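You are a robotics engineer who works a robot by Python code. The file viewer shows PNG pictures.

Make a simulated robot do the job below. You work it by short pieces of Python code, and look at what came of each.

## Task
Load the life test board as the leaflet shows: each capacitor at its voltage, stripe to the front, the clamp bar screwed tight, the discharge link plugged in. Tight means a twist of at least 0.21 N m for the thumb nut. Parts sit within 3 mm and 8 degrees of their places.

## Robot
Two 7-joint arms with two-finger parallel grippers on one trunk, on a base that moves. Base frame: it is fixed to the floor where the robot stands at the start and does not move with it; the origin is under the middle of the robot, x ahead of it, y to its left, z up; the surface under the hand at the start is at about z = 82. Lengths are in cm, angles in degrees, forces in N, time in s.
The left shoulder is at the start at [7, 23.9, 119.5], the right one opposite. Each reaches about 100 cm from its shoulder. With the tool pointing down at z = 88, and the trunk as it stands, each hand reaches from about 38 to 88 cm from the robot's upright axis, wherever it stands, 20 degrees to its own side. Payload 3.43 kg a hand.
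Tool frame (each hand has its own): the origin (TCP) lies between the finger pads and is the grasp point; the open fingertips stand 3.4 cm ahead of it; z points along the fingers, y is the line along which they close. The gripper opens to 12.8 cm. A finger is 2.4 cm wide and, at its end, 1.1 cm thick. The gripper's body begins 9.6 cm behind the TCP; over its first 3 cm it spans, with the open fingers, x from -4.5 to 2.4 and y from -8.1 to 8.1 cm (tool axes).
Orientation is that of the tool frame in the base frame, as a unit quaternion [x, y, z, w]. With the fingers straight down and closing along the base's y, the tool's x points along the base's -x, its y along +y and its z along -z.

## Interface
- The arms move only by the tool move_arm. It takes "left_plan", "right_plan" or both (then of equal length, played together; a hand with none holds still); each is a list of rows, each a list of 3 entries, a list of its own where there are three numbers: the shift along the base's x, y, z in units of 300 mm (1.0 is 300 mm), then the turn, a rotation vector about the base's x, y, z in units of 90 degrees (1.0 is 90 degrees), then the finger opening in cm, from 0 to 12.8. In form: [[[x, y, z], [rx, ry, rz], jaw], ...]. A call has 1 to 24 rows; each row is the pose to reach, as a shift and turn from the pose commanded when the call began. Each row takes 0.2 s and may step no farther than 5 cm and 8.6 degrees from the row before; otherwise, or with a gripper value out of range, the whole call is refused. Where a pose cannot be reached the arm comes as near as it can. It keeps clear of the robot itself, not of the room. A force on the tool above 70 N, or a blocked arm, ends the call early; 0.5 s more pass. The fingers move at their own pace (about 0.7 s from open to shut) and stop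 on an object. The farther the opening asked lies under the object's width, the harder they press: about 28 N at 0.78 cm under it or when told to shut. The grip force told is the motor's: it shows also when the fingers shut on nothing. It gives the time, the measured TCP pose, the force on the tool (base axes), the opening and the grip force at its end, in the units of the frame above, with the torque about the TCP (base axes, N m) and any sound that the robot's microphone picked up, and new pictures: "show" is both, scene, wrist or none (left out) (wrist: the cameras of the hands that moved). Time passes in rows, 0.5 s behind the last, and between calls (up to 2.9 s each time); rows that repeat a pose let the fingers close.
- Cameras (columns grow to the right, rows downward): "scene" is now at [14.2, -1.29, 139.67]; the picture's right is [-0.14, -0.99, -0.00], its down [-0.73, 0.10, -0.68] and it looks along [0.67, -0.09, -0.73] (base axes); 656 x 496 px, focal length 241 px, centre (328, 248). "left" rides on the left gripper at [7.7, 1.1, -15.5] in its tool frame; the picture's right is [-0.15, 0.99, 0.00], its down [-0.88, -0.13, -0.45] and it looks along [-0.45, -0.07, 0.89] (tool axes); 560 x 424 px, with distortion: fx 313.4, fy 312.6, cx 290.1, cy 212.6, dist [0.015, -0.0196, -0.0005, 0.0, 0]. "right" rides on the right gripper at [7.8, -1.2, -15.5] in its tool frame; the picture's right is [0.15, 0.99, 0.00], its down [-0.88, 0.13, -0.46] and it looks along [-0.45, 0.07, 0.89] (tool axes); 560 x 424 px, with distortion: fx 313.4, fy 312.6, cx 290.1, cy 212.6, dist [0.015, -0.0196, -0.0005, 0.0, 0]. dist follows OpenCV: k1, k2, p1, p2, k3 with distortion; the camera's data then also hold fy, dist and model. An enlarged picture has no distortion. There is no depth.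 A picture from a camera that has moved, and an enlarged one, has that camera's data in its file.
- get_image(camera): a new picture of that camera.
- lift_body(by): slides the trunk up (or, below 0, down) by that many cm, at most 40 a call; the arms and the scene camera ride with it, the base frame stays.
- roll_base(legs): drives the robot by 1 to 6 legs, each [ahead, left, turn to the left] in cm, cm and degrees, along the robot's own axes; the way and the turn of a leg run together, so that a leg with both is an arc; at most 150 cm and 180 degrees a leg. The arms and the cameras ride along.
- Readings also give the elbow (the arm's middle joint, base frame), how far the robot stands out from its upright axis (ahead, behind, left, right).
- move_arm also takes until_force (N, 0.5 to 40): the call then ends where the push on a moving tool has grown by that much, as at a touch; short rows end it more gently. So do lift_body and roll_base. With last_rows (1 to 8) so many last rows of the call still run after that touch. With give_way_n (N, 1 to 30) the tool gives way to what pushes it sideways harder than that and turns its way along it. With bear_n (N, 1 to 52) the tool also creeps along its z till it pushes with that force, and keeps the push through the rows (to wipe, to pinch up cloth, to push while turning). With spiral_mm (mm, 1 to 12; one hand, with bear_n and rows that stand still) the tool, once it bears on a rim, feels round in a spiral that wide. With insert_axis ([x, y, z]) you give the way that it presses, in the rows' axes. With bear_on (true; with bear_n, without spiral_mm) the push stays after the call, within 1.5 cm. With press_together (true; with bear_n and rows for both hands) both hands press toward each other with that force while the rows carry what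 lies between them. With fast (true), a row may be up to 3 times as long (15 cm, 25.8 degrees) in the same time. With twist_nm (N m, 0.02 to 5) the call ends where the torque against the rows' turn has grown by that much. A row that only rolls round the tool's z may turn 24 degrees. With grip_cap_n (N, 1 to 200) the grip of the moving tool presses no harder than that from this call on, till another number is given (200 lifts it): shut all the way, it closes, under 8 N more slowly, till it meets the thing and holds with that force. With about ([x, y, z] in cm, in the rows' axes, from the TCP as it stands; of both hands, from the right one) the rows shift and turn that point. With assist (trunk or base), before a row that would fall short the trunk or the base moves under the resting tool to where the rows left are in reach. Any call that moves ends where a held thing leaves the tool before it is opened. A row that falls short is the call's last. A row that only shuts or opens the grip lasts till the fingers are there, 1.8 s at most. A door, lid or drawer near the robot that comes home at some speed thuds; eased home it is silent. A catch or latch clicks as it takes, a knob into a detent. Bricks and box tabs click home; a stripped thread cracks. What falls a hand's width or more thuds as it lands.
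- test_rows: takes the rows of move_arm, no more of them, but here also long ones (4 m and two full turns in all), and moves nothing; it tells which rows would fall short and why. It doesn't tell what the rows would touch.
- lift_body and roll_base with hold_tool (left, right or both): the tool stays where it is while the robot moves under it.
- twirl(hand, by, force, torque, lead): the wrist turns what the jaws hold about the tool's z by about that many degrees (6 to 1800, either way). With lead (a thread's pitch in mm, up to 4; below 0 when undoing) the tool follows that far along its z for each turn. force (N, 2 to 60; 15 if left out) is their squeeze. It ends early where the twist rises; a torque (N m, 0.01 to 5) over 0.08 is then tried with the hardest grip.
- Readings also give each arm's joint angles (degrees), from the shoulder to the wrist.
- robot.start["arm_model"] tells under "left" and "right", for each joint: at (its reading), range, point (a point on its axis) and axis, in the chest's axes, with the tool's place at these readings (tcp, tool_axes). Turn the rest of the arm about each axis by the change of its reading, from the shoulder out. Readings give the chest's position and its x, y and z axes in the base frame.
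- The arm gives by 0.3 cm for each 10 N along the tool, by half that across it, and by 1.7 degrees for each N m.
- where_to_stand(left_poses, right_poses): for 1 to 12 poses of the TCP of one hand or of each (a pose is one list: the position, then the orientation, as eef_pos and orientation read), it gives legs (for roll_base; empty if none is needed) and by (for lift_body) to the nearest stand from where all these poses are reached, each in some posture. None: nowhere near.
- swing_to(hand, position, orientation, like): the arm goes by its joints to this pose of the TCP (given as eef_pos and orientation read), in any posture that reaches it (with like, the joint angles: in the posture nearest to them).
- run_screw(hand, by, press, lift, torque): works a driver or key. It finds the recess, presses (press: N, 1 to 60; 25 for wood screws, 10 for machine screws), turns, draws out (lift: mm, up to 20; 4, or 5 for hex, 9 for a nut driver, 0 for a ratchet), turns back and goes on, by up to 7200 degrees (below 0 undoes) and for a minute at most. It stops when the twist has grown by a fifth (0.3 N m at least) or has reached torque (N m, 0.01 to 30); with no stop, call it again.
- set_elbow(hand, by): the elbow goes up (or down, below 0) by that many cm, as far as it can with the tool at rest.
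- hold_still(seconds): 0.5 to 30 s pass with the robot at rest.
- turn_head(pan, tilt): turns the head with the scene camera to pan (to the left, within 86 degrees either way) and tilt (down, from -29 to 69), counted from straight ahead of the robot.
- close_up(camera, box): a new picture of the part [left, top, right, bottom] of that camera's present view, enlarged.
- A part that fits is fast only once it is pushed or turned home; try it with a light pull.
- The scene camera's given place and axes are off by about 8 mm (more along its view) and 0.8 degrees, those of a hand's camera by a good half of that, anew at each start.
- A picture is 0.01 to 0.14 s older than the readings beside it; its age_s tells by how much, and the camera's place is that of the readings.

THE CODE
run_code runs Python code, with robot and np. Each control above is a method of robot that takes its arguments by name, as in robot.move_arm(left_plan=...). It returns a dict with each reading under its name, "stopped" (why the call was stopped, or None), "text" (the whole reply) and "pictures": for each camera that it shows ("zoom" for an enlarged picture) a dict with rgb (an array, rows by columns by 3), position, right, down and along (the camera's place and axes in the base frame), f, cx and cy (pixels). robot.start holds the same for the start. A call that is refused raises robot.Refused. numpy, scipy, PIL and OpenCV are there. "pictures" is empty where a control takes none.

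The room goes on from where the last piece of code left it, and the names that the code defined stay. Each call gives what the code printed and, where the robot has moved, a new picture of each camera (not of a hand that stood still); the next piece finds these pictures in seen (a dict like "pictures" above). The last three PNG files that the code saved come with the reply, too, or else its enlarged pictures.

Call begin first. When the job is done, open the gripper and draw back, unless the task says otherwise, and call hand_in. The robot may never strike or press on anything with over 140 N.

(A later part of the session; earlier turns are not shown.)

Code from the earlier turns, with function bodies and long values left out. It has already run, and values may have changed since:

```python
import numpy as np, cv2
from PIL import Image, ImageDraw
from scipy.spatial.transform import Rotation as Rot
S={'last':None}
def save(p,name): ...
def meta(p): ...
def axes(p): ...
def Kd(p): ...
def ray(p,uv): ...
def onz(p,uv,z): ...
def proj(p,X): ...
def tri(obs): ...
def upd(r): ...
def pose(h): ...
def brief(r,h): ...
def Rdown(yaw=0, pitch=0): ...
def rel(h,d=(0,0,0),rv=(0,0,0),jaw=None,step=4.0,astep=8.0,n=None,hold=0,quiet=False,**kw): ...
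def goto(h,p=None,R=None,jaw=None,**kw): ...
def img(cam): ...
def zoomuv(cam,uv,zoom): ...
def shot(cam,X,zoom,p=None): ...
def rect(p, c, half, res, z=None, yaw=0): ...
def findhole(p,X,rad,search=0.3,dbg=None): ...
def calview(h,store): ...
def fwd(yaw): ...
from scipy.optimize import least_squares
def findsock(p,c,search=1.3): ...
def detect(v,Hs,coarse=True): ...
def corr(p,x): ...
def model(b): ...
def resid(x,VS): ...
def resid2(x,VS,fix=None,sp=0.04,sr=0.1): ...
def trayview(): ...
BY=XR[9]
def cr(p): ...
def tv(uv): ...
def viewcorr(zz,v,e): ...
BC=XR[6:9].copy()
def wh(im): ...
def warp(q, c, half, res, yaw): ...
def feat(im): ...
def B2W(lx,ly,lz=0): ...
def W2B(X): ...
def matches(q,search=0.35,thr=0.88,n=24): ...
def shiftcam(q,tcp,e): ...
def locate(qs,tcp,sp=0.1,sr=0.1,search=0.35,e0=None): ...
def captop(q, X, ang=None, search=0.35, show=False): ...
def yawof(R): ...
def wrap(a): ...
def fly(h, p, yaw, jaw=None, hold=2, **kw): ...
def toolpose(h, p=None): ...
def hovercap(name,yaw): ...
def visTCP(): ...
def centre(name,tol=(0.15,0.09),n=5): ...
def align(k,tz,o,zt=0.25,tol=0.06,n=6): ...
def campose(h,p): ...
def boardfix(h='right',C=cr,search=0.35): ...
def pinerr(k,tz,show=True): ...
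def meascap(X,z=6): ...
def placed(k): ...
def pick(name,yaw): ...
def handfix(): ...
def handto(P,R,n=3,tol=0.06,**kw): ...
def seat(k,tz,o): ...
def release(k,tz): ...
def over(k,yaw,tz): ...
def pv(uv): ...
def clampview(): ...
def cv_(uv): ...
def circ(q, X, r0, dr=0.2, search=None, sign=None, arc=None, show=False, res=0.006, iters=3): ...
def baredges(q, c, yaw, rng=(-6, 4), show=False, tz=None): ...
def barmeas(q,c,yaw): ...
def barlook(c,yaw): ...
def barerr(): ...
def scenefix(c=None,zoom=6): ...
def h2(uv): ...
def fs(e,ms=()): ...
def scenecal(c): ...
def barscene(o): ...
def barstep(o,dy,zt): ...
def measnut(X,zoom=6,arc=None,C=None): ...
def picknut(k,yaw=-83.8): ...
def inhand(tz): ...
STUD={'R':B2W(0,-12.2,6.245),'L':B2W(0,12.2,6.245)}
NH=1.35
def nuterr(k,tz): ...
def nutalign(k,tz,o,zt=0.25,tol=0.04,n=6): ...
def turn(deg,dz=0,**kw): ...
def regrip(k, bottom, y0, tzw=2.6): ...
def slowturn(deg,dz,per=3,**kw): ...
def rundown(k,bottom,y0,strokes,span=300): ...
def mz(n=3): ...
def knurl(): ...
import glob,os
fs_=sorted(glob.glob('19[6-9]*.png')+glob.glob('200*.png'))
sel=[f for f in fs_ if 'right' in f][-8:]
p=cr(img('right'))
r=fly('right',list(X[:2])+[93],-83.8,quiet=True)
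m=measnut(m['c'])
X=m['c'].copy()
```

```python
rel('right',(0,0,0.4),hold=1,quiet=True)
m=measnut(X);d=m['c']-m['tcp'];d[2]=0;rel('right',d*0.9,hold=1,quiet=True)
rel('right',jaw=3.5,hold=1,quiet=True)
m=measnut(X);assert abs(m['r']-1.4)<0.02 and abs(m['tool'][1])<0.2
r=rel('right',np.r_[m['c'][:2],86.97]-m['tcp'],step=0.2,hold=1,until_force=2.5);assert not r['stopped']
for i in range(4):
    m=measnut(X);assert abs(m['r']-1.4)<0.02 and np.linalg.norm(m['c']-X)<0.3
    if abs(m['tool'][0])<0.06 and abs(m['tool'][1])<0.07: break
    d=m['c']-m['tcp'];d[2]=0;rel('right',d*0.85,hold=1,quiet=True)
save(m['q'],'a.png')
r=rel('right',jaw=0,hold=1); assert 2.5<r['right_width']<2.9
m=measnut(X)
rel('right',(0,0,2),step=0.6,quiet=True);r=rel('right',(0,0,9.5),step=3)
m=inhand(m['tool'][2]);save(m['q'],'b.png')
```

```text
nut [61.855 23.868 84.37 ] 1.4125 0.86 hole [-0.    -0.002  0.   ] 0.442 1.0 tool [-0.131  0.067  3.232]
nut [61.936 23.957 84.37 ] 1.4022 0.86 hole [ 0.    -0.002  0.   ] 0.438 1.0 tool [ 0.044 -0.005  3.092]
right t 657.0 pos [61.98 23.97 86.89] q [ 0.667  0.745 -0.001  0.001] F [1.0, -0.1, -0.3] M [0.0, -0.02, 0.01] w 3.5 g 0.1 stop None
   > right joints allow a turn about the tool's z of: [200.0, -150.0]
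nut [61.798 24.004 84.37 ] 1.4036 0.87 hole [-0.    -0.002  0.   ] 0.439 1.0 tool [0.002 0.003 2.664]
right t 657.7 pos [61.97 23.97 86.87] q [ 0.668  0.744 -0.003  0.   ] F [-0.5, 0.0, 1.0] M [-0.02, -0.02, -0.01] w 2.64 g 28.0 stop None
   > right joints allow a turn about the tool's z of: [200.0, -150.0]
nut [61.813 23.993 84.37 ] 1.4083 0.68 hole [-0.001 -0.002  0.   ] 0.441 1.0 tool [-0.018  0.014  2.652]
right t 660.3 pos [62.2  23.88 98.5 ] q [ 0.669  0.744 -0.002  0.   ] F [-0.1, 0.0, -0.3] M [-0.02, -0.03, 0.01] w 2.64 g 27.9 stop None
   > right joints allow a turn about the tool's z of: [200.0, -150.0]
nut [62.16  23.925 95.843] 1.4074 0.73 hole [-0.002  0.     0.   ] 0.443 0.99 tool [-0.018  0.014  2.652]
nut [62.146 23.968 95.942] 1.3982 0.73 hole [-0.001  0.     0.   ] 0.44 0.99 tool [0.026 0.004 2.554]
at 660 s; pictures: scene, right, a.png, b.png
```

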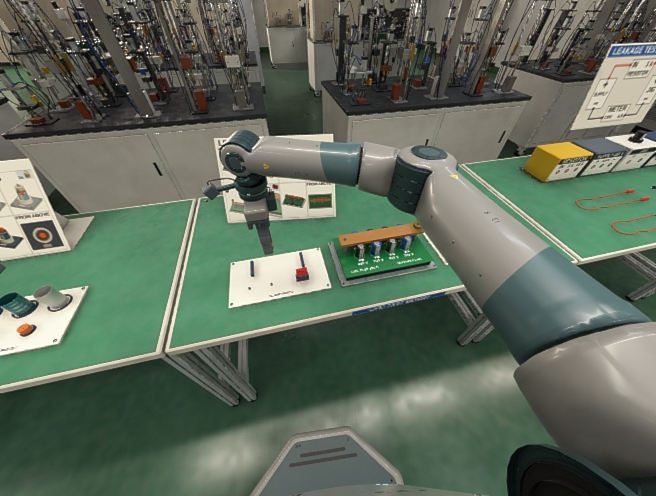

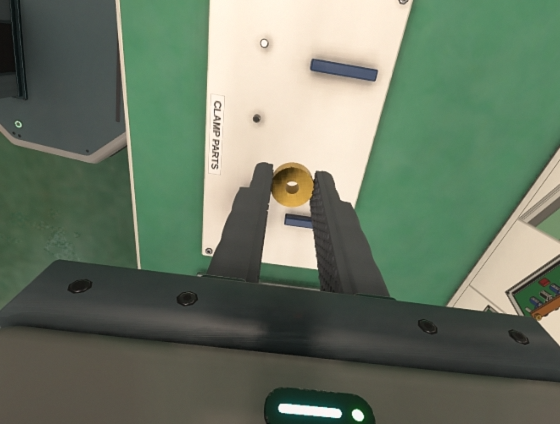

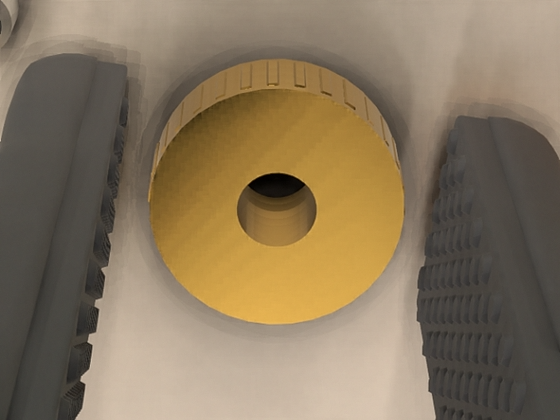

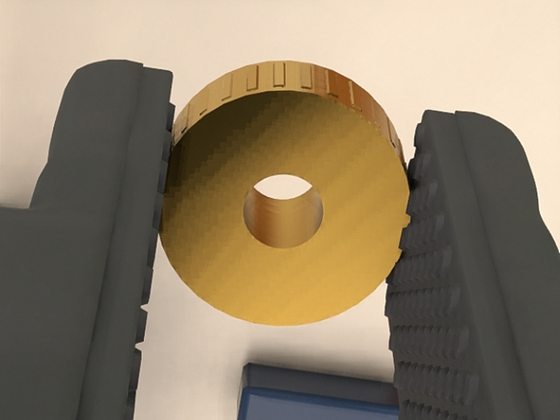

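```python
tz=2.58
fly('right',(62,22,101),-83.8,quiet=True,hold=0)
r=fly('right',list(STUD['L'][:2])+[101],15)
r=fly('right',list(STUD['L'][:2])+[97.5],15,step=1.5,until_force=3,quiet=True)
o=nuterr('L',tz);o=nutalign('L',tz,o,tol=0.045)
assert np.linalg.norm(o['err'][:2])<0.08
r=rel('right',(-o['err'][0]*0.6,-o['err'][1]*0.6,-1.0),n=10,hold=1,until_force=3.5);o=nuterr('L',tz)
save(o['q'],'a.png');save(shot('scene',STUD['L']+[0,0,1],10),'b.png')
```

```text
right t 664.6 pos [ 66.14   1.37 101.03] q [-0.128  0.992 -0.001 -0.002] F [0.9, -0.4, -0.3] M [0.01, 0.04, 0.02] w 2.64 g 28.2 stop None
   > right joints allow a turn about the tool's z of: [310.0, -30.0]
n 49 tcp [66.581  1.486 97.373] nut in tool [0.012 0.002 2.58 ] r 1.4024 0.69 | bottom-stud [0.168 0.054 1.424] tilt [ 0.227 -0.014] yaw 15.0
n 47 tcp [66.481  1.503 96.516] nut in tool [0.012 0.003 2.58 ] r 1.4023 0.64 | bottom-stud [0.069 0.071 0.566] tilt [ 0.227 -0.025] yaw 15.0
n 49 tcp [66.513  1.422 96.175] nut in tool [0.012 0.003 2.58 ] r 1.3998 0.64 | bottom-stud [ 0.068 -0.008  0.226] tilt [-0.233  0.017] yaw 15.0
n 49 tcp [66.413  1.44  96.16 ] nut in tool [0.013 0.003 2.58 ] r 1.3995 0.64 | bottom-stud [-0.035  0.011  0.211] tilt [-0.278  0.019] yaw 15.0
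right t 670.4 pos [66.36  1.24 95.85] q [-0.13   0.991  0.    -0.002] F [1.1, 0.1, -1.0] M [-0.02, -0.03, 0.01] w 2.61 g 27.8 stop stopped in row 6 (right hand): the force on the tool changed by as much as was asked; the commanded pose now lies on the row's line, as far along as the tool got
   > right joints allow a turn about the tool's z of: [310.0, -30.0]
   > stopped in row 6 (right hand): the force on the tool changed by as much as was asked; the commanded pose now lies on the row's line, as far along as the tool got
n 48 tcp [66.451  1.439 95.841] nut in tool [-0.01   0.004  2.58 ] r 1.4002 0.63 | bottom-stud [ 0.028  0.014 -0.109] tilt [-0.234 -0.025] yaw 15.0
at 670 s; pictures: scene, right, a.png, b.png
```

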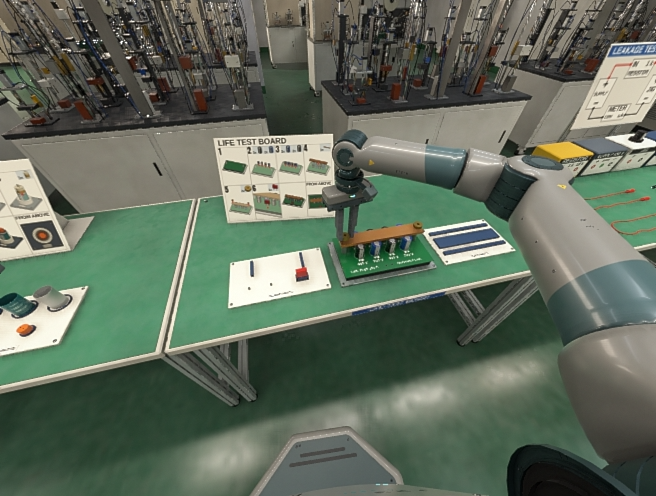

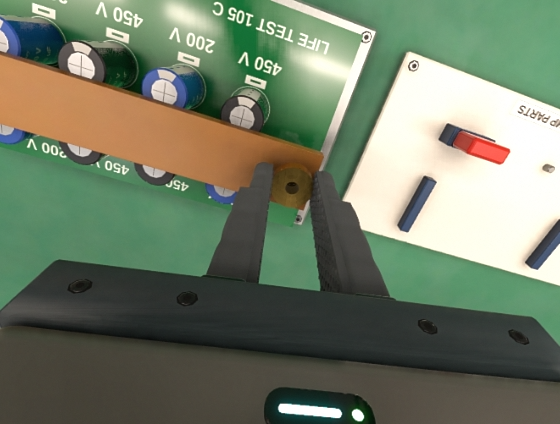

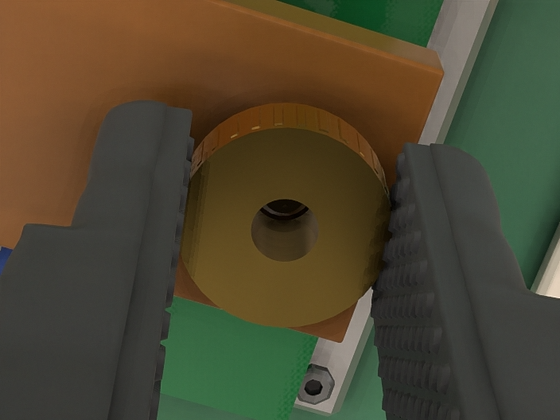

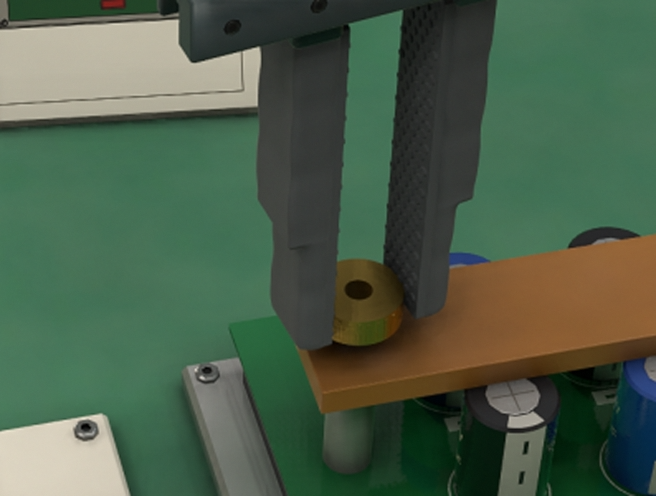

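```python
r=rel('right',(0,0,-0.16),n=2,hold=3)
for i in range(3):
    r=turn(98,-0.035,twist_nm=0.15);o=nuterr('L',tz)
    if r['stopped']: break
r=rel('right',(0,0,0.6),n=8,until_force=5);o=nuterr('L',tz)
save(o['q'],'a.png');save(shot('scene',STUD['L']+[0,0,1],10),'b.png')
```

```text
right t 671.4 pos [66.36  1.24 95.85] q [-0.13   0.991  0.    -0.002] F [0.8, -0.4, 2.1] M [-0.02, -0.03, 0.0] w 2.61 g 28.2 stop None
   > right joints allow a turn about the tool's z of: [310.0, -30.0]
right t 674.6 pos [66.34  1.27 95.81] q [0.66  0.751 0.    0.002] F [3.0, 1.2, 4.7] M [0.02, -0.02, 0.01] w 2.61 g 27.9 stop None
   > right joints allow a turn about the tool's z of: [210.0, -130.0]
n 29 tcp [66.396  1.412 95.794] nut in tool [-0.016  0.005  2.58 ] r 1.4015 0.78 | bottom-stud [ 0.01  -0.049 -0.156] tilt [ 0.314 -0.231] yaw -82.4
right t 677.7 pos [66.47  1.29 95.75] q [ 1.    -0.007  0.002  0.002] F [3.2, -0.2, 5.0] M [0.03, -0.06, 0.05] w 2.61 g 28.0 stop None
   > right joints allow a turn about the tool's z of: [120.0, -230.0]
n 60 tcp [66.372  1.422 95.769] nut in tool [-0.011  0.006  2.58 ] r 1.3999 0.69 | bottom-stud [-0.04 -0.02 -0.18] tilt [ 0.227 -0.086] yaw 179.4
right t 680.8 pos [66.46  1.28 95.71] q [-0.651  0.759  0.    -0.001] F [3.5, -1.1, 5.1] M [-0.04, -0.08, 0.03] w 2.61 g 27.9 stop None
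   > right joints allow a turn about the tool's z of: [20.0, -330.0]
n 48 tcp [66.392  1.477 95.711] nut in tool [-0.013  0.002  2.58 ] r 1.4015 0.77 | bottom-stud [-0.015  0.047 -0.239] tilt [ 0.124 -0.195] yaw 81.4
right t 683.0 pos [66.46  1.29 95.71] q [-0.651  0.759 -0.001  0.   ] F [1.0, -0.1, -0.9] M [-0.04, -0.09, 0.01] w 2.61 g 28.0 stop stopped in row 8 (right hand): the force on the tool changed by as much as was asked; the commanded pose now lies on the row's line, as far along as the tool got
   > right joints allow a turn about the tool's z of: [20.0, -330.0]
   > stopped in row 8 (right hand): the force on the tool changed by as much as was asked; the commanded pose now lies on the row's line, as far along as the tool got
n 48 tcp [66.394  1.479 95.711] nut in tool [-0.012  0.002  2.58 ] r 1.4012 0.78 | bottom-stud [-0.012  0.044 -0.239] tilt [ 0.146 -0.245] yaw 81.2
at 683 s; pictures: scene, right, a.png, b.png
```

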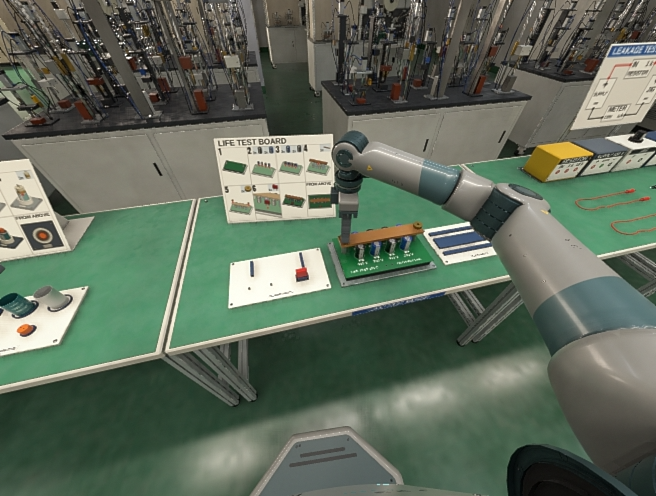

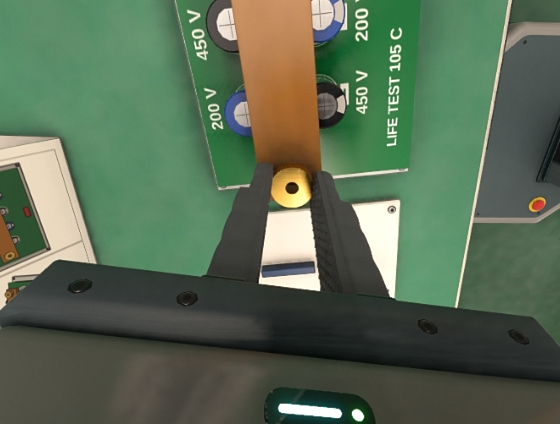

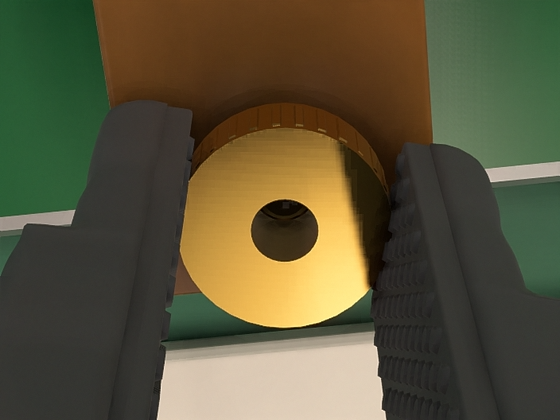

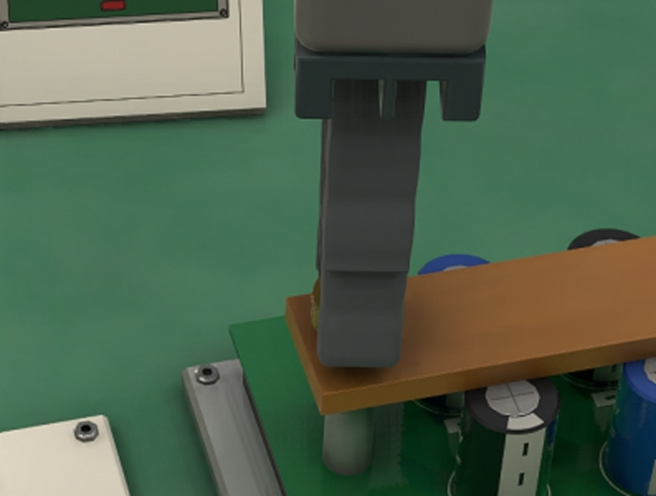

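```python
bottom=o['err'][2]
for s_ in range(3):
    tz,o=regrip('L',bottom,18,tzw=2.5)
    for i in range(2):
        r=turn(149,-0.052,twist_nm=0.1,quiet=True);print(r['right_ft_force'],r['right_moment'],r['stopped'])
        if r['stopped']: break
    o=nuterr('L',tz);bottom=o['err'][2]
    if r['stopped']: break
if not r['stopped']: r,o,tz,bottom=rundown('L',bottom,18,2)
save(o['q'],'a.png');save(shot('scene',STUD['L']+[0,0,1],10),'b.png')
```

```text
hand [66.384  1.416 95.853] tilt [-0.149  0.029] yaw 18.21 n 44
hand [66.37   1.393 95.715] tilt [-0.131  0.02 ] yaw 18.13 n 42
hand [66.443  1.471 95.576] tilt [-0.168  0.002] yaw 18.11 n 43
grip 2.62 [1.5, -0.6, -0.4] [0.02, -0.02, -0.01]
hand [66.477  1.451 95.606] tilt [-0.203 -0.017] yaw 18.1 n 43
n 43 tcp [66.477  1.451 95.606] nut in tool [0.004 0.007 2.475] r 1.4027 0.68 | bottom-stud [ 0.042  0.025 -0.238] tilt [-0.203 -0.016] yaw 18.1
[-0.7, 0.1, 0.5] [0.05, -0.06, 0.01] None
[1.6, 1.7, -0.7] [0.02, -0.07, 0.04] None
n 44 tcp [66.402  1.474 95.493] nut in tool [0.002 0.006 2.475] r 1.4037 0.8 | bottom-stud [-0.015  0.055 -0.352] tilt [0.084 0.177] yaw 80.3
hand [66.411  1.462 95.527] tilt [0.186 0.11 ] yaw 18.24 n 41
grip 2.65 [0.4, -0.7, 2.6] [0.01, -0.01, -0.02]
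hand [66.424  1.434 95.523] tilt [0.193 0.065] yaw 18.32 n 41
n 41 tcp [66.424  1.434 95.523] nut in tool [-0.037  0.007  2.505] r 1.4036 0.62 | bottom-stud [ 0.054  0.026 -0.352] tilt [0.192 0.065] yaw 18.3
[0.1, -0.2, -0.5] [0.01, -0.03, 0.03] None
[3.2, 0.1, -0.4] [0.06, -0.02, 0.03] None
n 44 tcp [66.403  1.457 95.405] nut in tool [-0.035  0.006  2.505] r 1.4038 0.72 | bottom-stud [-0.018  0.057 -0.47 ] tilt [-0.067 -0.064] yaw 80.2
hand [66.471  1.448 95.377] tilt [-0.064  0.362] yaw 18.24 n 41
grip 2.66 [0.5, -1.3, 0.5] [0.05, -0.01, 0.03]
hand [66.458  1.431 95.372] tilt [0.078 0.262] yaw 18.27 n 42
n 42 tcp [66.458  1.431 95.372] nut in tool [-0.012  0.011  2.472] r 1.4061 0.69 | bottom-stud [ 0.055  0.032 -0.469] tilt [0.077 0.262] yaw 18.3
[0.2, -0.6, -2.1] [-0.02, 0.01, 0.03] None
[-0.5, -0.9, -1.4] [-0.05, -0.09, 0.03] None
n 46 tcp [66.408  1.467 95.256] nut in tool [-0.014  0.01   2.472] r 1.406 0.74 | bottom-stud [-0.022  0.064 -0.585] tilt [-0.095  0.183] yaw 80.3
hand [66.419  1.38  95.274] tilt [-0.133  0.149] yaw 18.04 n 41
hand [66.4    1.44  95.337] tilt [-0.108  0.15 ] yaw 18.2 n 42
grip 2.67 [0.7, -0.4, 0.8] [0.02, -0.05, 0.0]
hand [66.429  1.432 95.385] tilt [-0.15   0.053] yaw 18.16 n 42
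n 42 tcp [66.429  1.433 95.385] nut in tool [-0.059  0.008  2.6  ] r 1.4057 0.67 | bottom-stud [ 0.056  0.032 -0.585] tilt [-0.15   0.052] yaw 18.2
yaw -41.5 [-0.1, -0.6, 0.2] [0.04, -0.01, 0.04] None []
yaw -101.8 [0.7, 2.7, 0.3] [-0.02, -0.05, 0.04] None []
yaw -161.5 [0.4, 0.0, 0.3] [0.05, -0.02, 0.05] None []
yaw -221.6 [3.9, -1.1, -0.5] [0.0, -0.03, 0.09] None []
yaw -249.2 [1.8, -0.6, -0.7] [0.02, -0.07, -0.11] stopped in row 10 (right hand): the torque grew by the amount asked; the commanded pose is now the measured one []
n 31 tcp [66.395  1.456 95.293] nut in tool [-0.033  0.011  2.6  ] r 1.4055 0.72 | bottom-stud [-0.051  0.047 -0.677] tilt [-0.123 -0.087] yaw 110.7
at 777 s; pictures: scene, right, a.png, b.png
```

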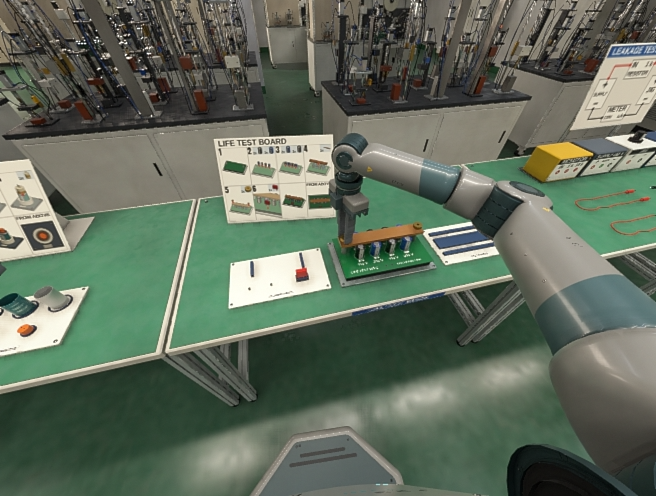

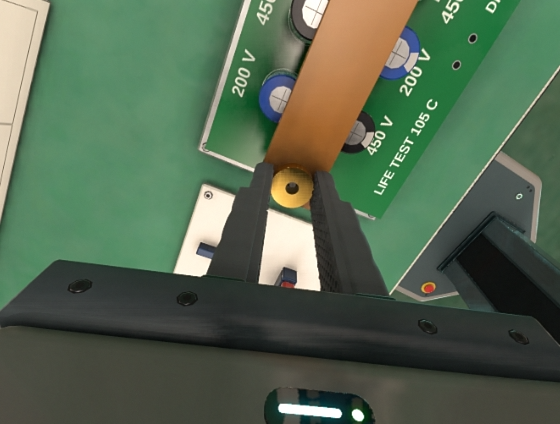

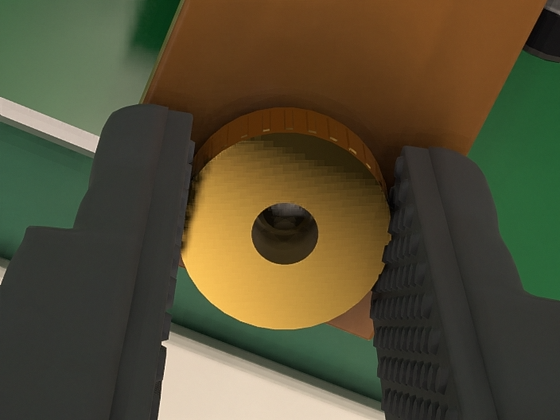

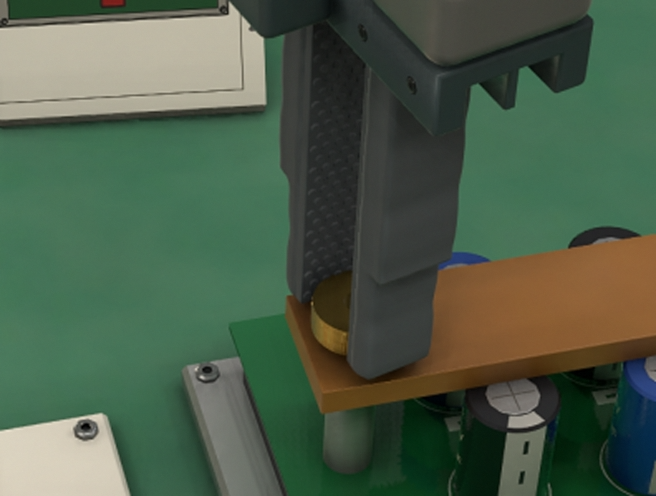

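```python
tz,o=regrip('L',-0.63,-10,tzw=2.5)
print('zero',mz(5))
ks=[knurl()];log=[]
for i in range(26):
    r=slowturn(3,0,per=1);log.append(r['right_moment'][2]);ks.append(knurl())
    if len(log)>=4 and np.mean(log[-4:])>0.305: break
    if len(log)>=6 and np.mean(log[-2:])<np.mean(log[-6:-2])-0.07: print('drop');break
print(log)
save(np.vstack([cv2.resize(k[178:218,140:420],None,fx=3,fy=1.3,interpolation=cv2.INTER_CUBIC) for k in ks]),'a.png')
```

```text
hand [66.423  1.376 95.351] tilt [-0.085  0.25 ] yaw -10.03 n 65
hand [66.43   1.401 95.212] tilt [-0.154  0.081] yaw -9.88 n 64
grip 2.67 [0.4, -0.6, 0.0] [0.07, -0.07, 0.08]
hand [66.422  1.43  95.179] tilt [ 0.192 -0.024] yaw -9.8 n 63
n 63 tcp [66.422  1.43  95.179] nut in tool [-0.031  0.005  2.44 ] r 1.4029 0.72 | bottom-stud [ 0.051 -0.003 -0.63 ] tilt [ 0.193 -0.025] yaw -9.8
zero 0.06799999999999999
yaw -12.5 [-1.9, -0.7, 0.1] [-0.01, -0.05, 0.19] None []
yaw -15.4 [-0.9, -0.1, 0.2] [0.06, 0.0, 0.2] None []
yaw -18.3 [0.1, 0.1, 0.3] [0.04, -0.03, 0.21] None []
yaw -21.4 [0.3, -1.1, 0.9] [0.0, 0.0, 0.19] None []
yaw -24.4 [0.0, -0.2, 0.6] [0.01, -0.03, 0.22] None []
yaw -27.2 [-3.1, -1.7, 0.1] [0.03, -0.07, 0.22] None []
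yaw -30.4 [-0.7, -1.5, 0.0] [0.04, -0.05, 0.24] None []
yaw -33.0 [-2.0, -1.3, 0.4] [0.04, -0.08, 0.22] None []
yaw -36.3 [0.2, -0.5, 0.4] [0.03, -0.05, 0.24] None []
yaw -39.2 [0.6, -0.5, -0.1] [0.0, -0.01, 0.24] None []
yaw -42.2 [0.8, -0.4, -0.2] [0.0, -0.04, 0.31] None []
yaw -44.9 [0.3, -0.5, -0.4] [0.01, -0.04, 0.26] None []
yaw -48.0 [0.5, 0.6, 0.3] [-0.04, -0.09, 0.31] None []
yaw -50.9 [-0.1, 0.0, -1.3] [-0.04, -0.02, 0.32] None []
yaw -53.8 [-0.6, -0.8, -0.5] [0.03, -0.12, 0.33] None []
[0.19, 0.2, 0.21, 0.19, 0.22, 0.22, 0.24, 0.22, 0.24, 0.24, 0.31, 0.26, 0.31, 0.32, 0.33]
at 803 s; pictures: scene, right, a.png
```

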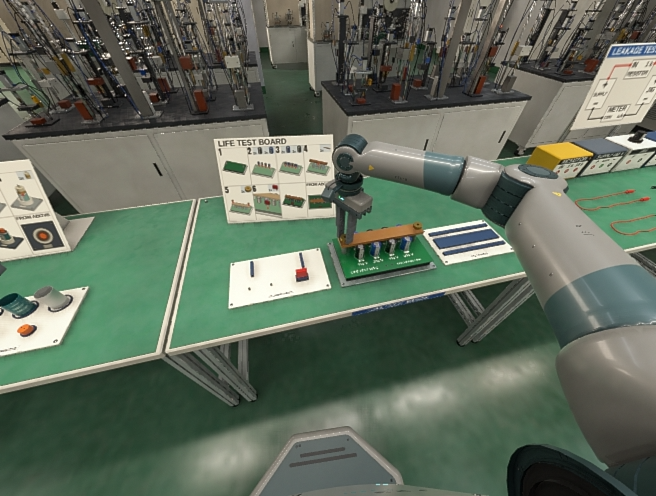

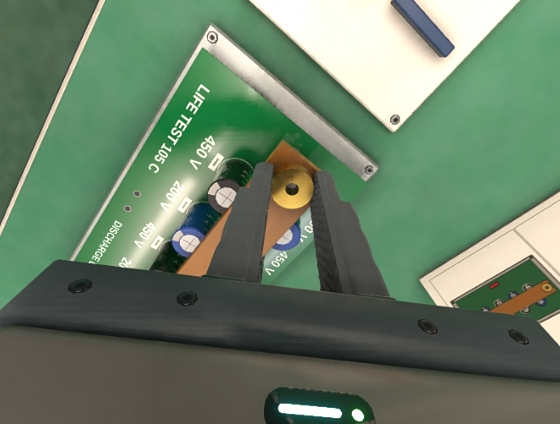

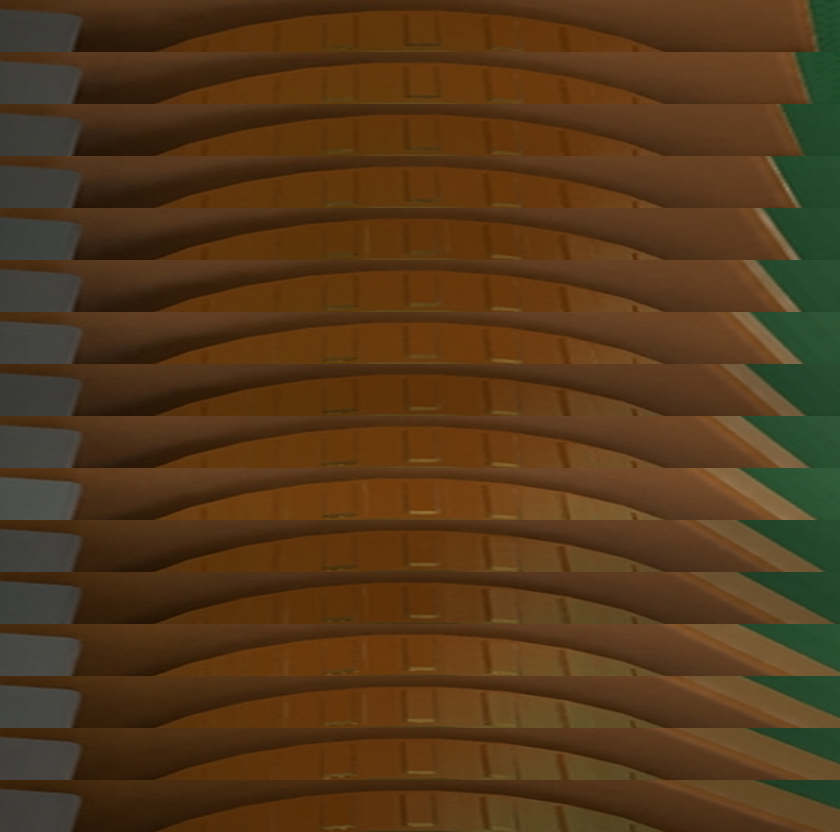

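```python
for i in range(2): r=slowturn(3,0,per=1)
rel('right',jaw=3.8,hold=1,quiet=True);print('open zero',mz(6))
r=rel('right',(0,0,4),step=1.5,until_force=4,quiet=True);assert not r['stopped']
fly('right',list(STUD['R'][:2])+[99.3],-10,quiet=True)
handto(STUD['R']+[0,0,5.5],Rdown(-10),n=2,tol=0.1,until_force=3)
handto(STUD['R']+[0,0,-0.63+NH+2.5],Rdown(-10),n=3,until_force=3)
print('open zero',mz(4))
r=rel('right',jaw=0,hold=2)
ks=[knurl()];log=[]
for i in range(3):
    r=slowturn(1.5,0,per=0.5);log.append(r['right_moment'][2]);ks.append(knurl())
save(np.vstack([cv2.resize(k[170:230,140:420],None,fx=3,fy=2,interpolation=cv2.INTER_CUBIC) for k in ks]),'a.png')
```

```text
yaw -57.1 [-0.6, -0.4, 0.2] [0.0, 0.0, 0.29] None []
yaw -60.3 [-0.6, 0.1, -1.3] [0.0, -0.06, 0.33] None []
open zero -0.01833333333333333
hand [ 69.125 -22.916  99.574] tilt [-0.083  0.289] yaw -9.81 n 79
hand [ 69.007 -22.772  97.62 ] tilt [-0.099  0.176] yaw -9.87 n 73
hand [ 69.046 -22.822  97.434] tilt [0.379 0.06 ] yaw -10.36 n 68
hand [ 69.044 -22.86   95.324] tilt [-0.246  0.045] yaw -9.96 n 62
hand [ 69.025 -22.784  95.21 ] tilt [ 0.084 -0.052] yaw -9.97 n 62
open zero -0.002500000000000001
right t 819.8 pos [ 68.93 -22.93  95.13] q [ 0.088  0.996 -0.002  0.   ] F [-1.0, 0.2, 0.4] M [-0.01, -0.01, 0.04] w 2.68 g 27.6 stop None
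   > right joints allow a turn about the tool's z of: [310.0, -30.0]
yaw -11.0 [0.4, 0.4, 2.9] [0.06, -0.01, 0.26] None []
yaw -12.4 [2.3, -1.9, 3.6] [0.01, -0.07, 0.24] None []
yaw -14.0 [1.0, -1.1, 3.9] [-0.06, -0.05, 0.23] None []
at 822 s; pictures: scene, right, a.png
```

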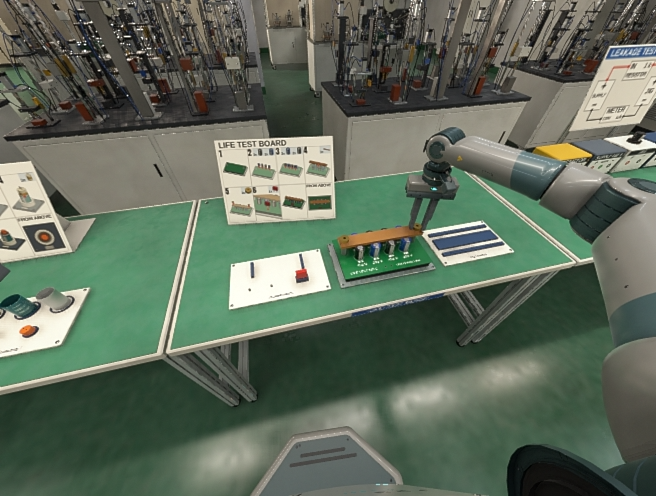

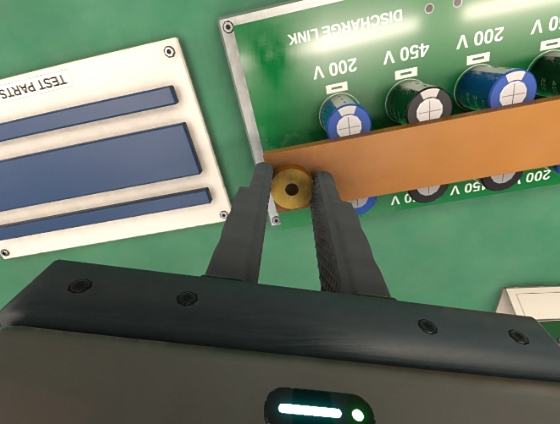

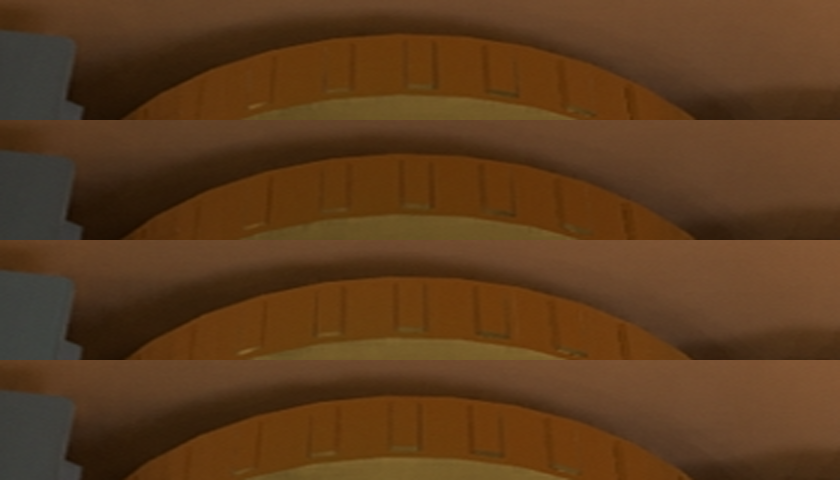

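```python
rel('right',jaw=3.8,hold=1,quiet=True)
r=rel('right',(0,0,6),step=1.5,until_force=4,quiet=True);assert not r['stopped']
LK=np.array([59.35,15.65,87.4]);LV=[]
fly('right',(61,12,101),6.2,jaw=8,quiet=True,hold=0)
for pos,yaw in [((58,15.5,96),6.2),((59.4,15.6,96),-83.8),((59.4,15.6,96),-173.8)]:
    r=fly('right',pos,yaw,quiet=True);p=img('right');LV.append(cr(shot('right',LK-[0,0,1],6,cr(p))))
save(np.hstack([q['rgb'] for q in LV]),'a.png')
```

```text
at 836 s; pictures: scene, right, a.png
```

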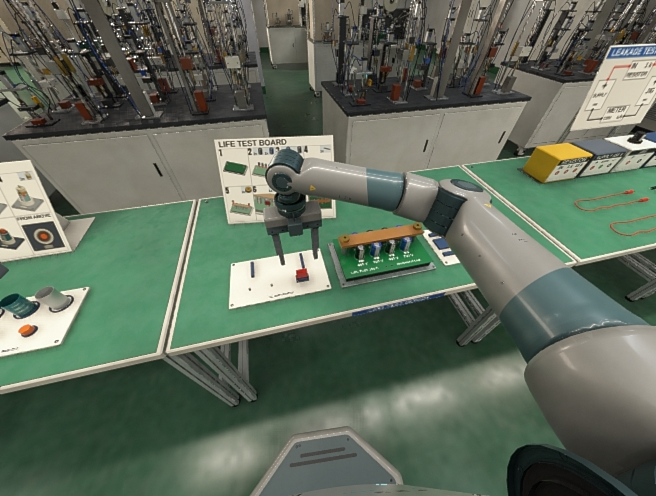

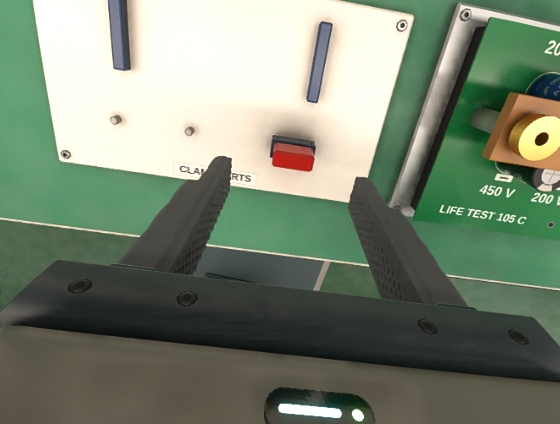

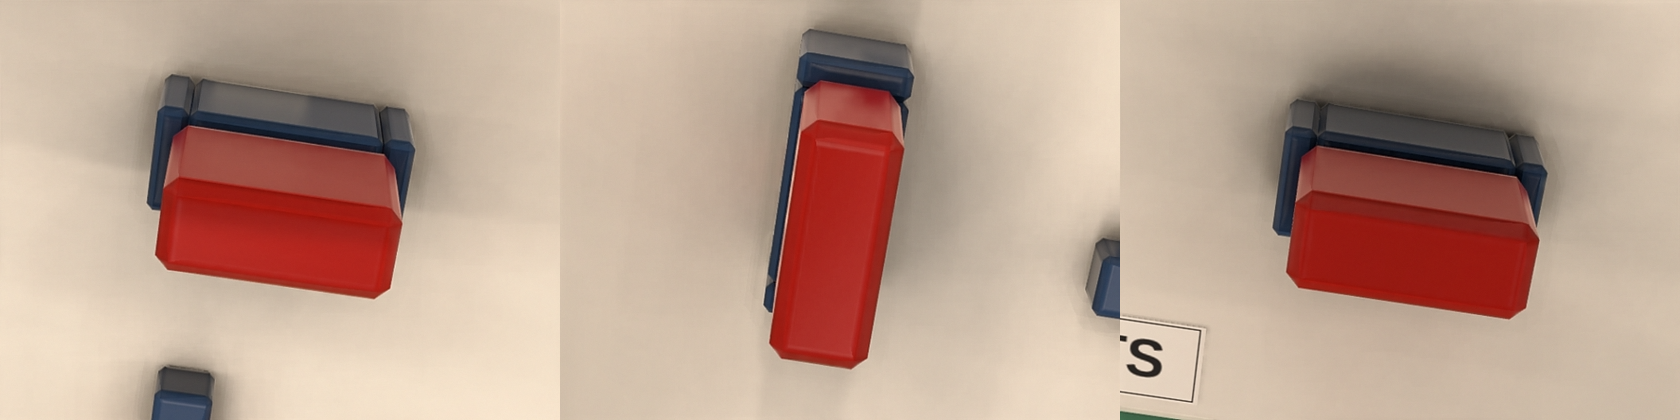

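```python
def boxverts(a,b,h,c):
    V=[]
    for sx in(-1,1):
        for sy in(-1,1):
            for z0,s in((0,-1),(-h,1)):
                V+=[(sx*(a-c),sy*(b-c),z0),(sx*a,sy*(b-c),z0+s*c),(sx*(a-c),sy*b,z0+s*c)]
    return np.array(V)
def redcontour(q):
    f=cv2.GaussianBlur(q['rgb'].astype(np.float32),(0,0),0.8)+3;g=(f[...,0]-f[...,1])/(f[...,0]+f[...,1])
    g2=cv2.resize(g,None,fx=3,fy=3,interpolation=cv2.INTER_LINEAR)
    mk=cv2.morphologyEx((g2>0.2).astype(np.uint8),cv2.MORPH_CLOSE,np.ones((15,15),np.uint8))
    c=max(cv2.findContours(mk,cv2.RETR_EXTERNAL,cv2.CHAIN_APPROX_NONE)[0],key=cv2.contourArea).reshape(-1,2)[::12]
    return (c+0.5)/3-0.5
from scipy.spatial import ConvexHull
def hulldist(P,pts):
    eq=ConvexHull(P).equations;return (pts@eq[:,:2].T+eq[:,2]).max(1)
def fl(x,qs,cs):
    V=Rot.from_euler('z',x[3],degrees=True).apply(boxverts(*x[4:8]))+x[:3]
    return np.concatenate([hulldist(proj(q,V),c) for q,c in zip(qs,cs)])
cs=[redcontour(q) for q in LV]
s=least_squares(fl,[59.35,15.65,87.4,6,0.65,1.6,2.4,0.15],args=(LV,cs),loss='soft_l1',f_scale=1.0,diff_step=1e-5);print(s.x,np.median(abs(s.fun)))
LX=s.x.copy();ims=[]
for q,c in zip(LV,cs):
    im=q['rgb'].copy();V=Rot.from_euler('z',LX[3],degrees=True).apply(boxverts(*LX[4:8]))+LX[:3]
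    for u in proj(q,V): cv2.circle(im,(int(round(u[0])),int(round(u[1]))),2,(0,255,0),-1)
    for u in c: cv2.circle(im,(int(round(u[0])),int(round(u[1]))),0,(255,255,0),-1)
    ims.append(im)
save(np.hstack(ims),'a.png')
```

```text
[59.244 15.528 88.053  6.319  0.661  1.666  2.896  0.177] 1.355343120652563
at 836 s; pictures: a.png
```

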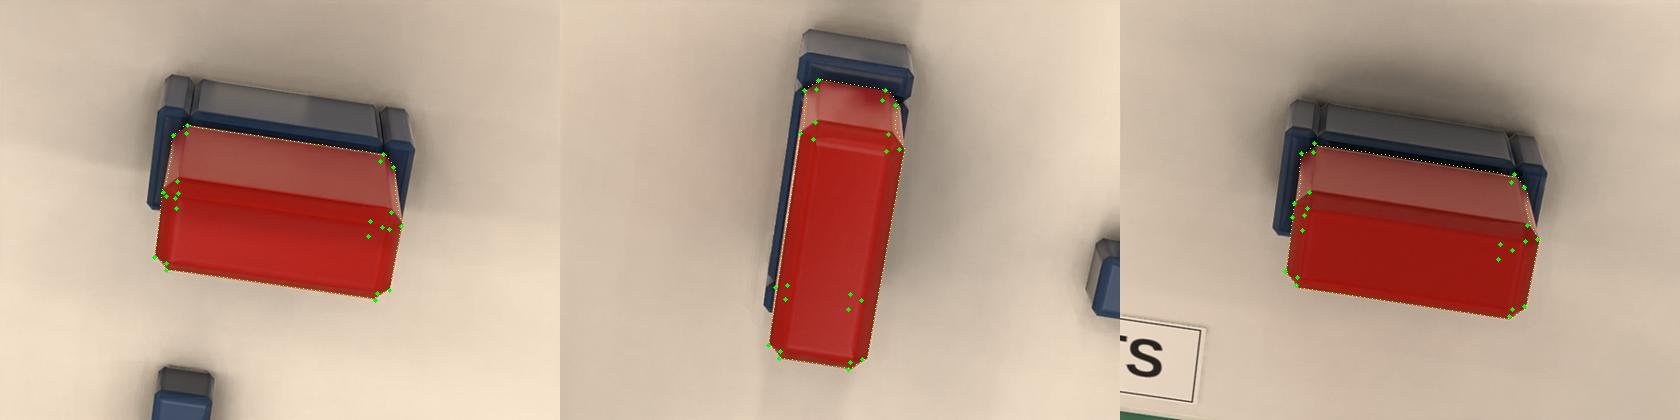

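```python
def measlink(X,yaw,fixz=True,zoom=5):
    p=img('right');tcp,Rt=campose('right',p);q=cr(shot('right',X-[0,0,1.2],zoom,cr(p)));c=redcontour(q)
    f=lambda x: np.r_[fl(np.r_[x,LX[4:]],[q],[c]),(x[2]-X[2])/(0.003 if fixz else 1)]
    s=least_squares(f,np.r_[X,yaw],loss='soft_l1',f_scale=1.0,diff_step=1e-5);x=s.x
    loc=Rt.inv().apply(x[:3]-tcp);print('link',x,'res',round(np.median(abs(s.fun)),2),'tool',loc,'dyaw',round(wrap(x[3]-90-yawof(Rt)),2))
    return dict(c=x[:3],yaw=x[3],tool=loc,tcp=tcp,R=Rt,q=q,res=np.median(abs(s.fun)))
LK=LX[:3].copy()
r=fly('right',list(LK[:2])+[93.5],LX[3]-90,jaw=3.2,quiet=True)
for zt in (92.0,90.5,89.5):
    m=measlink(LK,LX[3]);assert m['res']<4 and np.linalg.norm(m['c']-LK)<0.35
    d=np.r_[m['c'][:2],zt]-m['tcp'];rv=(Rdown(m['yaw']-90)*m['R'].inv()).as_rotvec(degrees=True)
    r=rel('right',d,rv*(np.linalg.norm(rv)>0.4),step=0.6,hold=1,until_force=3,quiet=True);assert not r['stopped']
for i in range(4):
    m=measlink(LK,LX[3]);measlink(LK,LX[3],False)
    if abs(m['tool'][0])<0.1 and abs(m['tool'][1])<0.06: break
    d=m['c']-m['tcp'];d[2]=0;rel('right',d*0.85,hold=1,quiet=True)
mg=m;save(m['q'],'a.png')
r=rel('right',jaw=0,hold=2)
p=img('right');save(shot('right',LK-[0,0,1.2],5,cr(p)),'b.png');save(shot('scene',LK,8),'c.png')
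```

```text
link [59.254 15.631 88.052  6.33 ] res 0.69 tool [0.224 0.077 5.48 ] dyaw 0.28
link [59.336 15.626 88.051  6.418] res 0.85 tool [-0.065 -0.     4.061] dyaw 0.04
link [59.249 15.586 88.042  6.599] res 1.21 tool [ 0.071 -0.069  2.431] dyaw 0.18
link [59.226 15.54  87.879  6.535] res 1.08 tool [0.016 0.075 1.524] dyaw 0.21
link [59.25  15.479 87.722  6.407] res 0.73 tool [-0.046  0.091  1.682] dyaw 0.08
link [59.267 15.675 87.94   6.404] res 0.95 tool [0.042 0.018 1.499] dyaw 0.12
link [59.288 15.619 87.796  6.34 ] res 0.68 tool [-0.016  0.032  1.643] dyaw 0.05
right t 843.8 pos [59.32 15.61 89.41] q [ 0.667  0.745 -0.001  0.002] F [-0.1, 0.0, 0.4] M [-0.01, 0.0, 0.01] w 1.26 g 28.3 stop None
   > right joints allow a turn about the tool's z of: [200.0, -150.0]
at 844 s; pictures: scene, right, a.png, b.png, c.png
```

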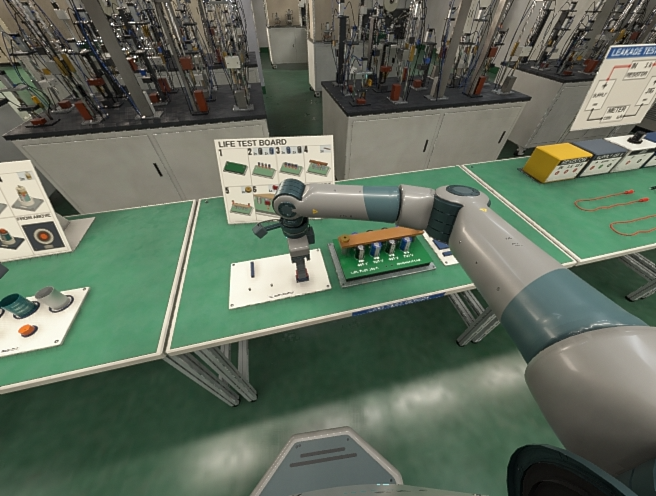

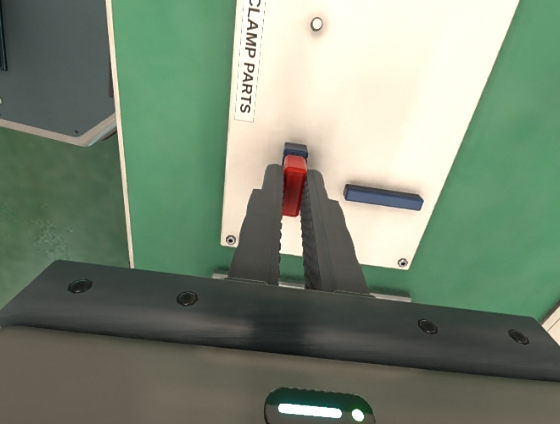

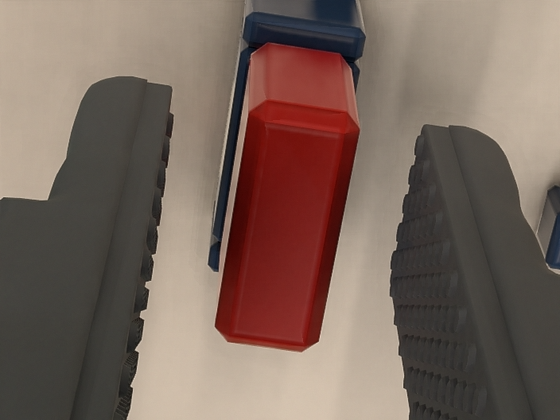

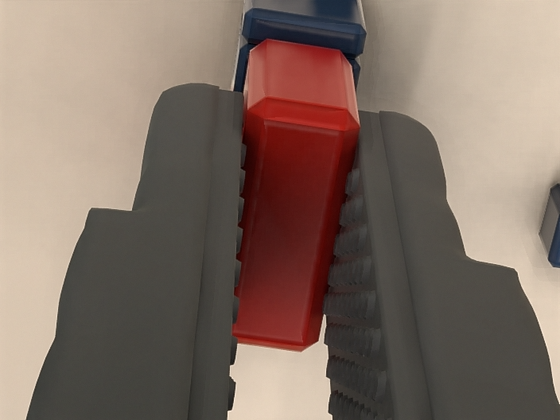

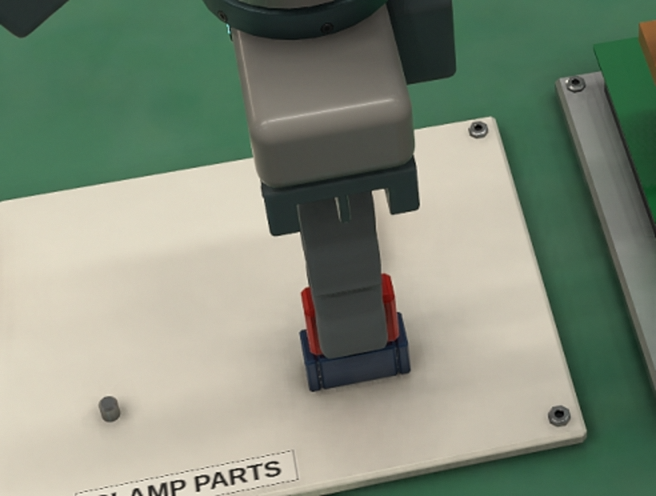

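```python
r=rel('right',(0,0,3),step=0.4,until_force=8);assert not r['stopped']
r=rel('right',(0,0,6),step=2,quiet=True)
LS=B2W(-8.5,0,0)
r=fly('right',list(LS[:2])+[98.5],BY-90,quiet=True,step=3)
r=fly('right',list(LS[:2])+[94.2],BY-90,step=1,until_force=3)
t,Rr=handfix();print(W2B(t))
p=img('right');save(shot('right',t-[0,0,4],4,cr(p)),'a.png')
qq=scenecal(BC+[-5,0,1]);q8=shiftcam(shot('scene',LS+[0,0,2],10),np.array(img('scene')['position']),S['se'])
save(cv2.resize(q8['rgb'],None,fx=2,fy=2,interpolation=cv2.INTER_CUBIC),'b.png')
```

```text
right t 846.0 pos [59.25 15.7  92.28] q [ 0.667  0.745 -0.002  0.002] F [0.2, -0.1, 0.0] M [-0.04, -0.02, 0.0] w 1.26 g 27.5 stop None
   > right joints allow a turn about the tool's z of: [200.0, -150.0]
right t 851.9 pos [ 59.32 -11.71  94.01] q [0.667 0.745 0.002 0.   ] F [0.1, 0.2, 1.0] M [0.03, -0.01, -0.01] w 1.26 g 28.1 stop None
   > right joints allow a turn about the tool's z of: [210.0, -130.0]
hand [ 59.356 -11.579  94.02 ] tilt [0.055 0.082] yaw -83.75 n 29
[-8.423  0.028  8.245]
scene [ 0.63  -0.192  0.546  0.096 -0.355  0.704] 59 0.03651002838356021
at 852 s; pictures: scene, right, a.png, b.png
```

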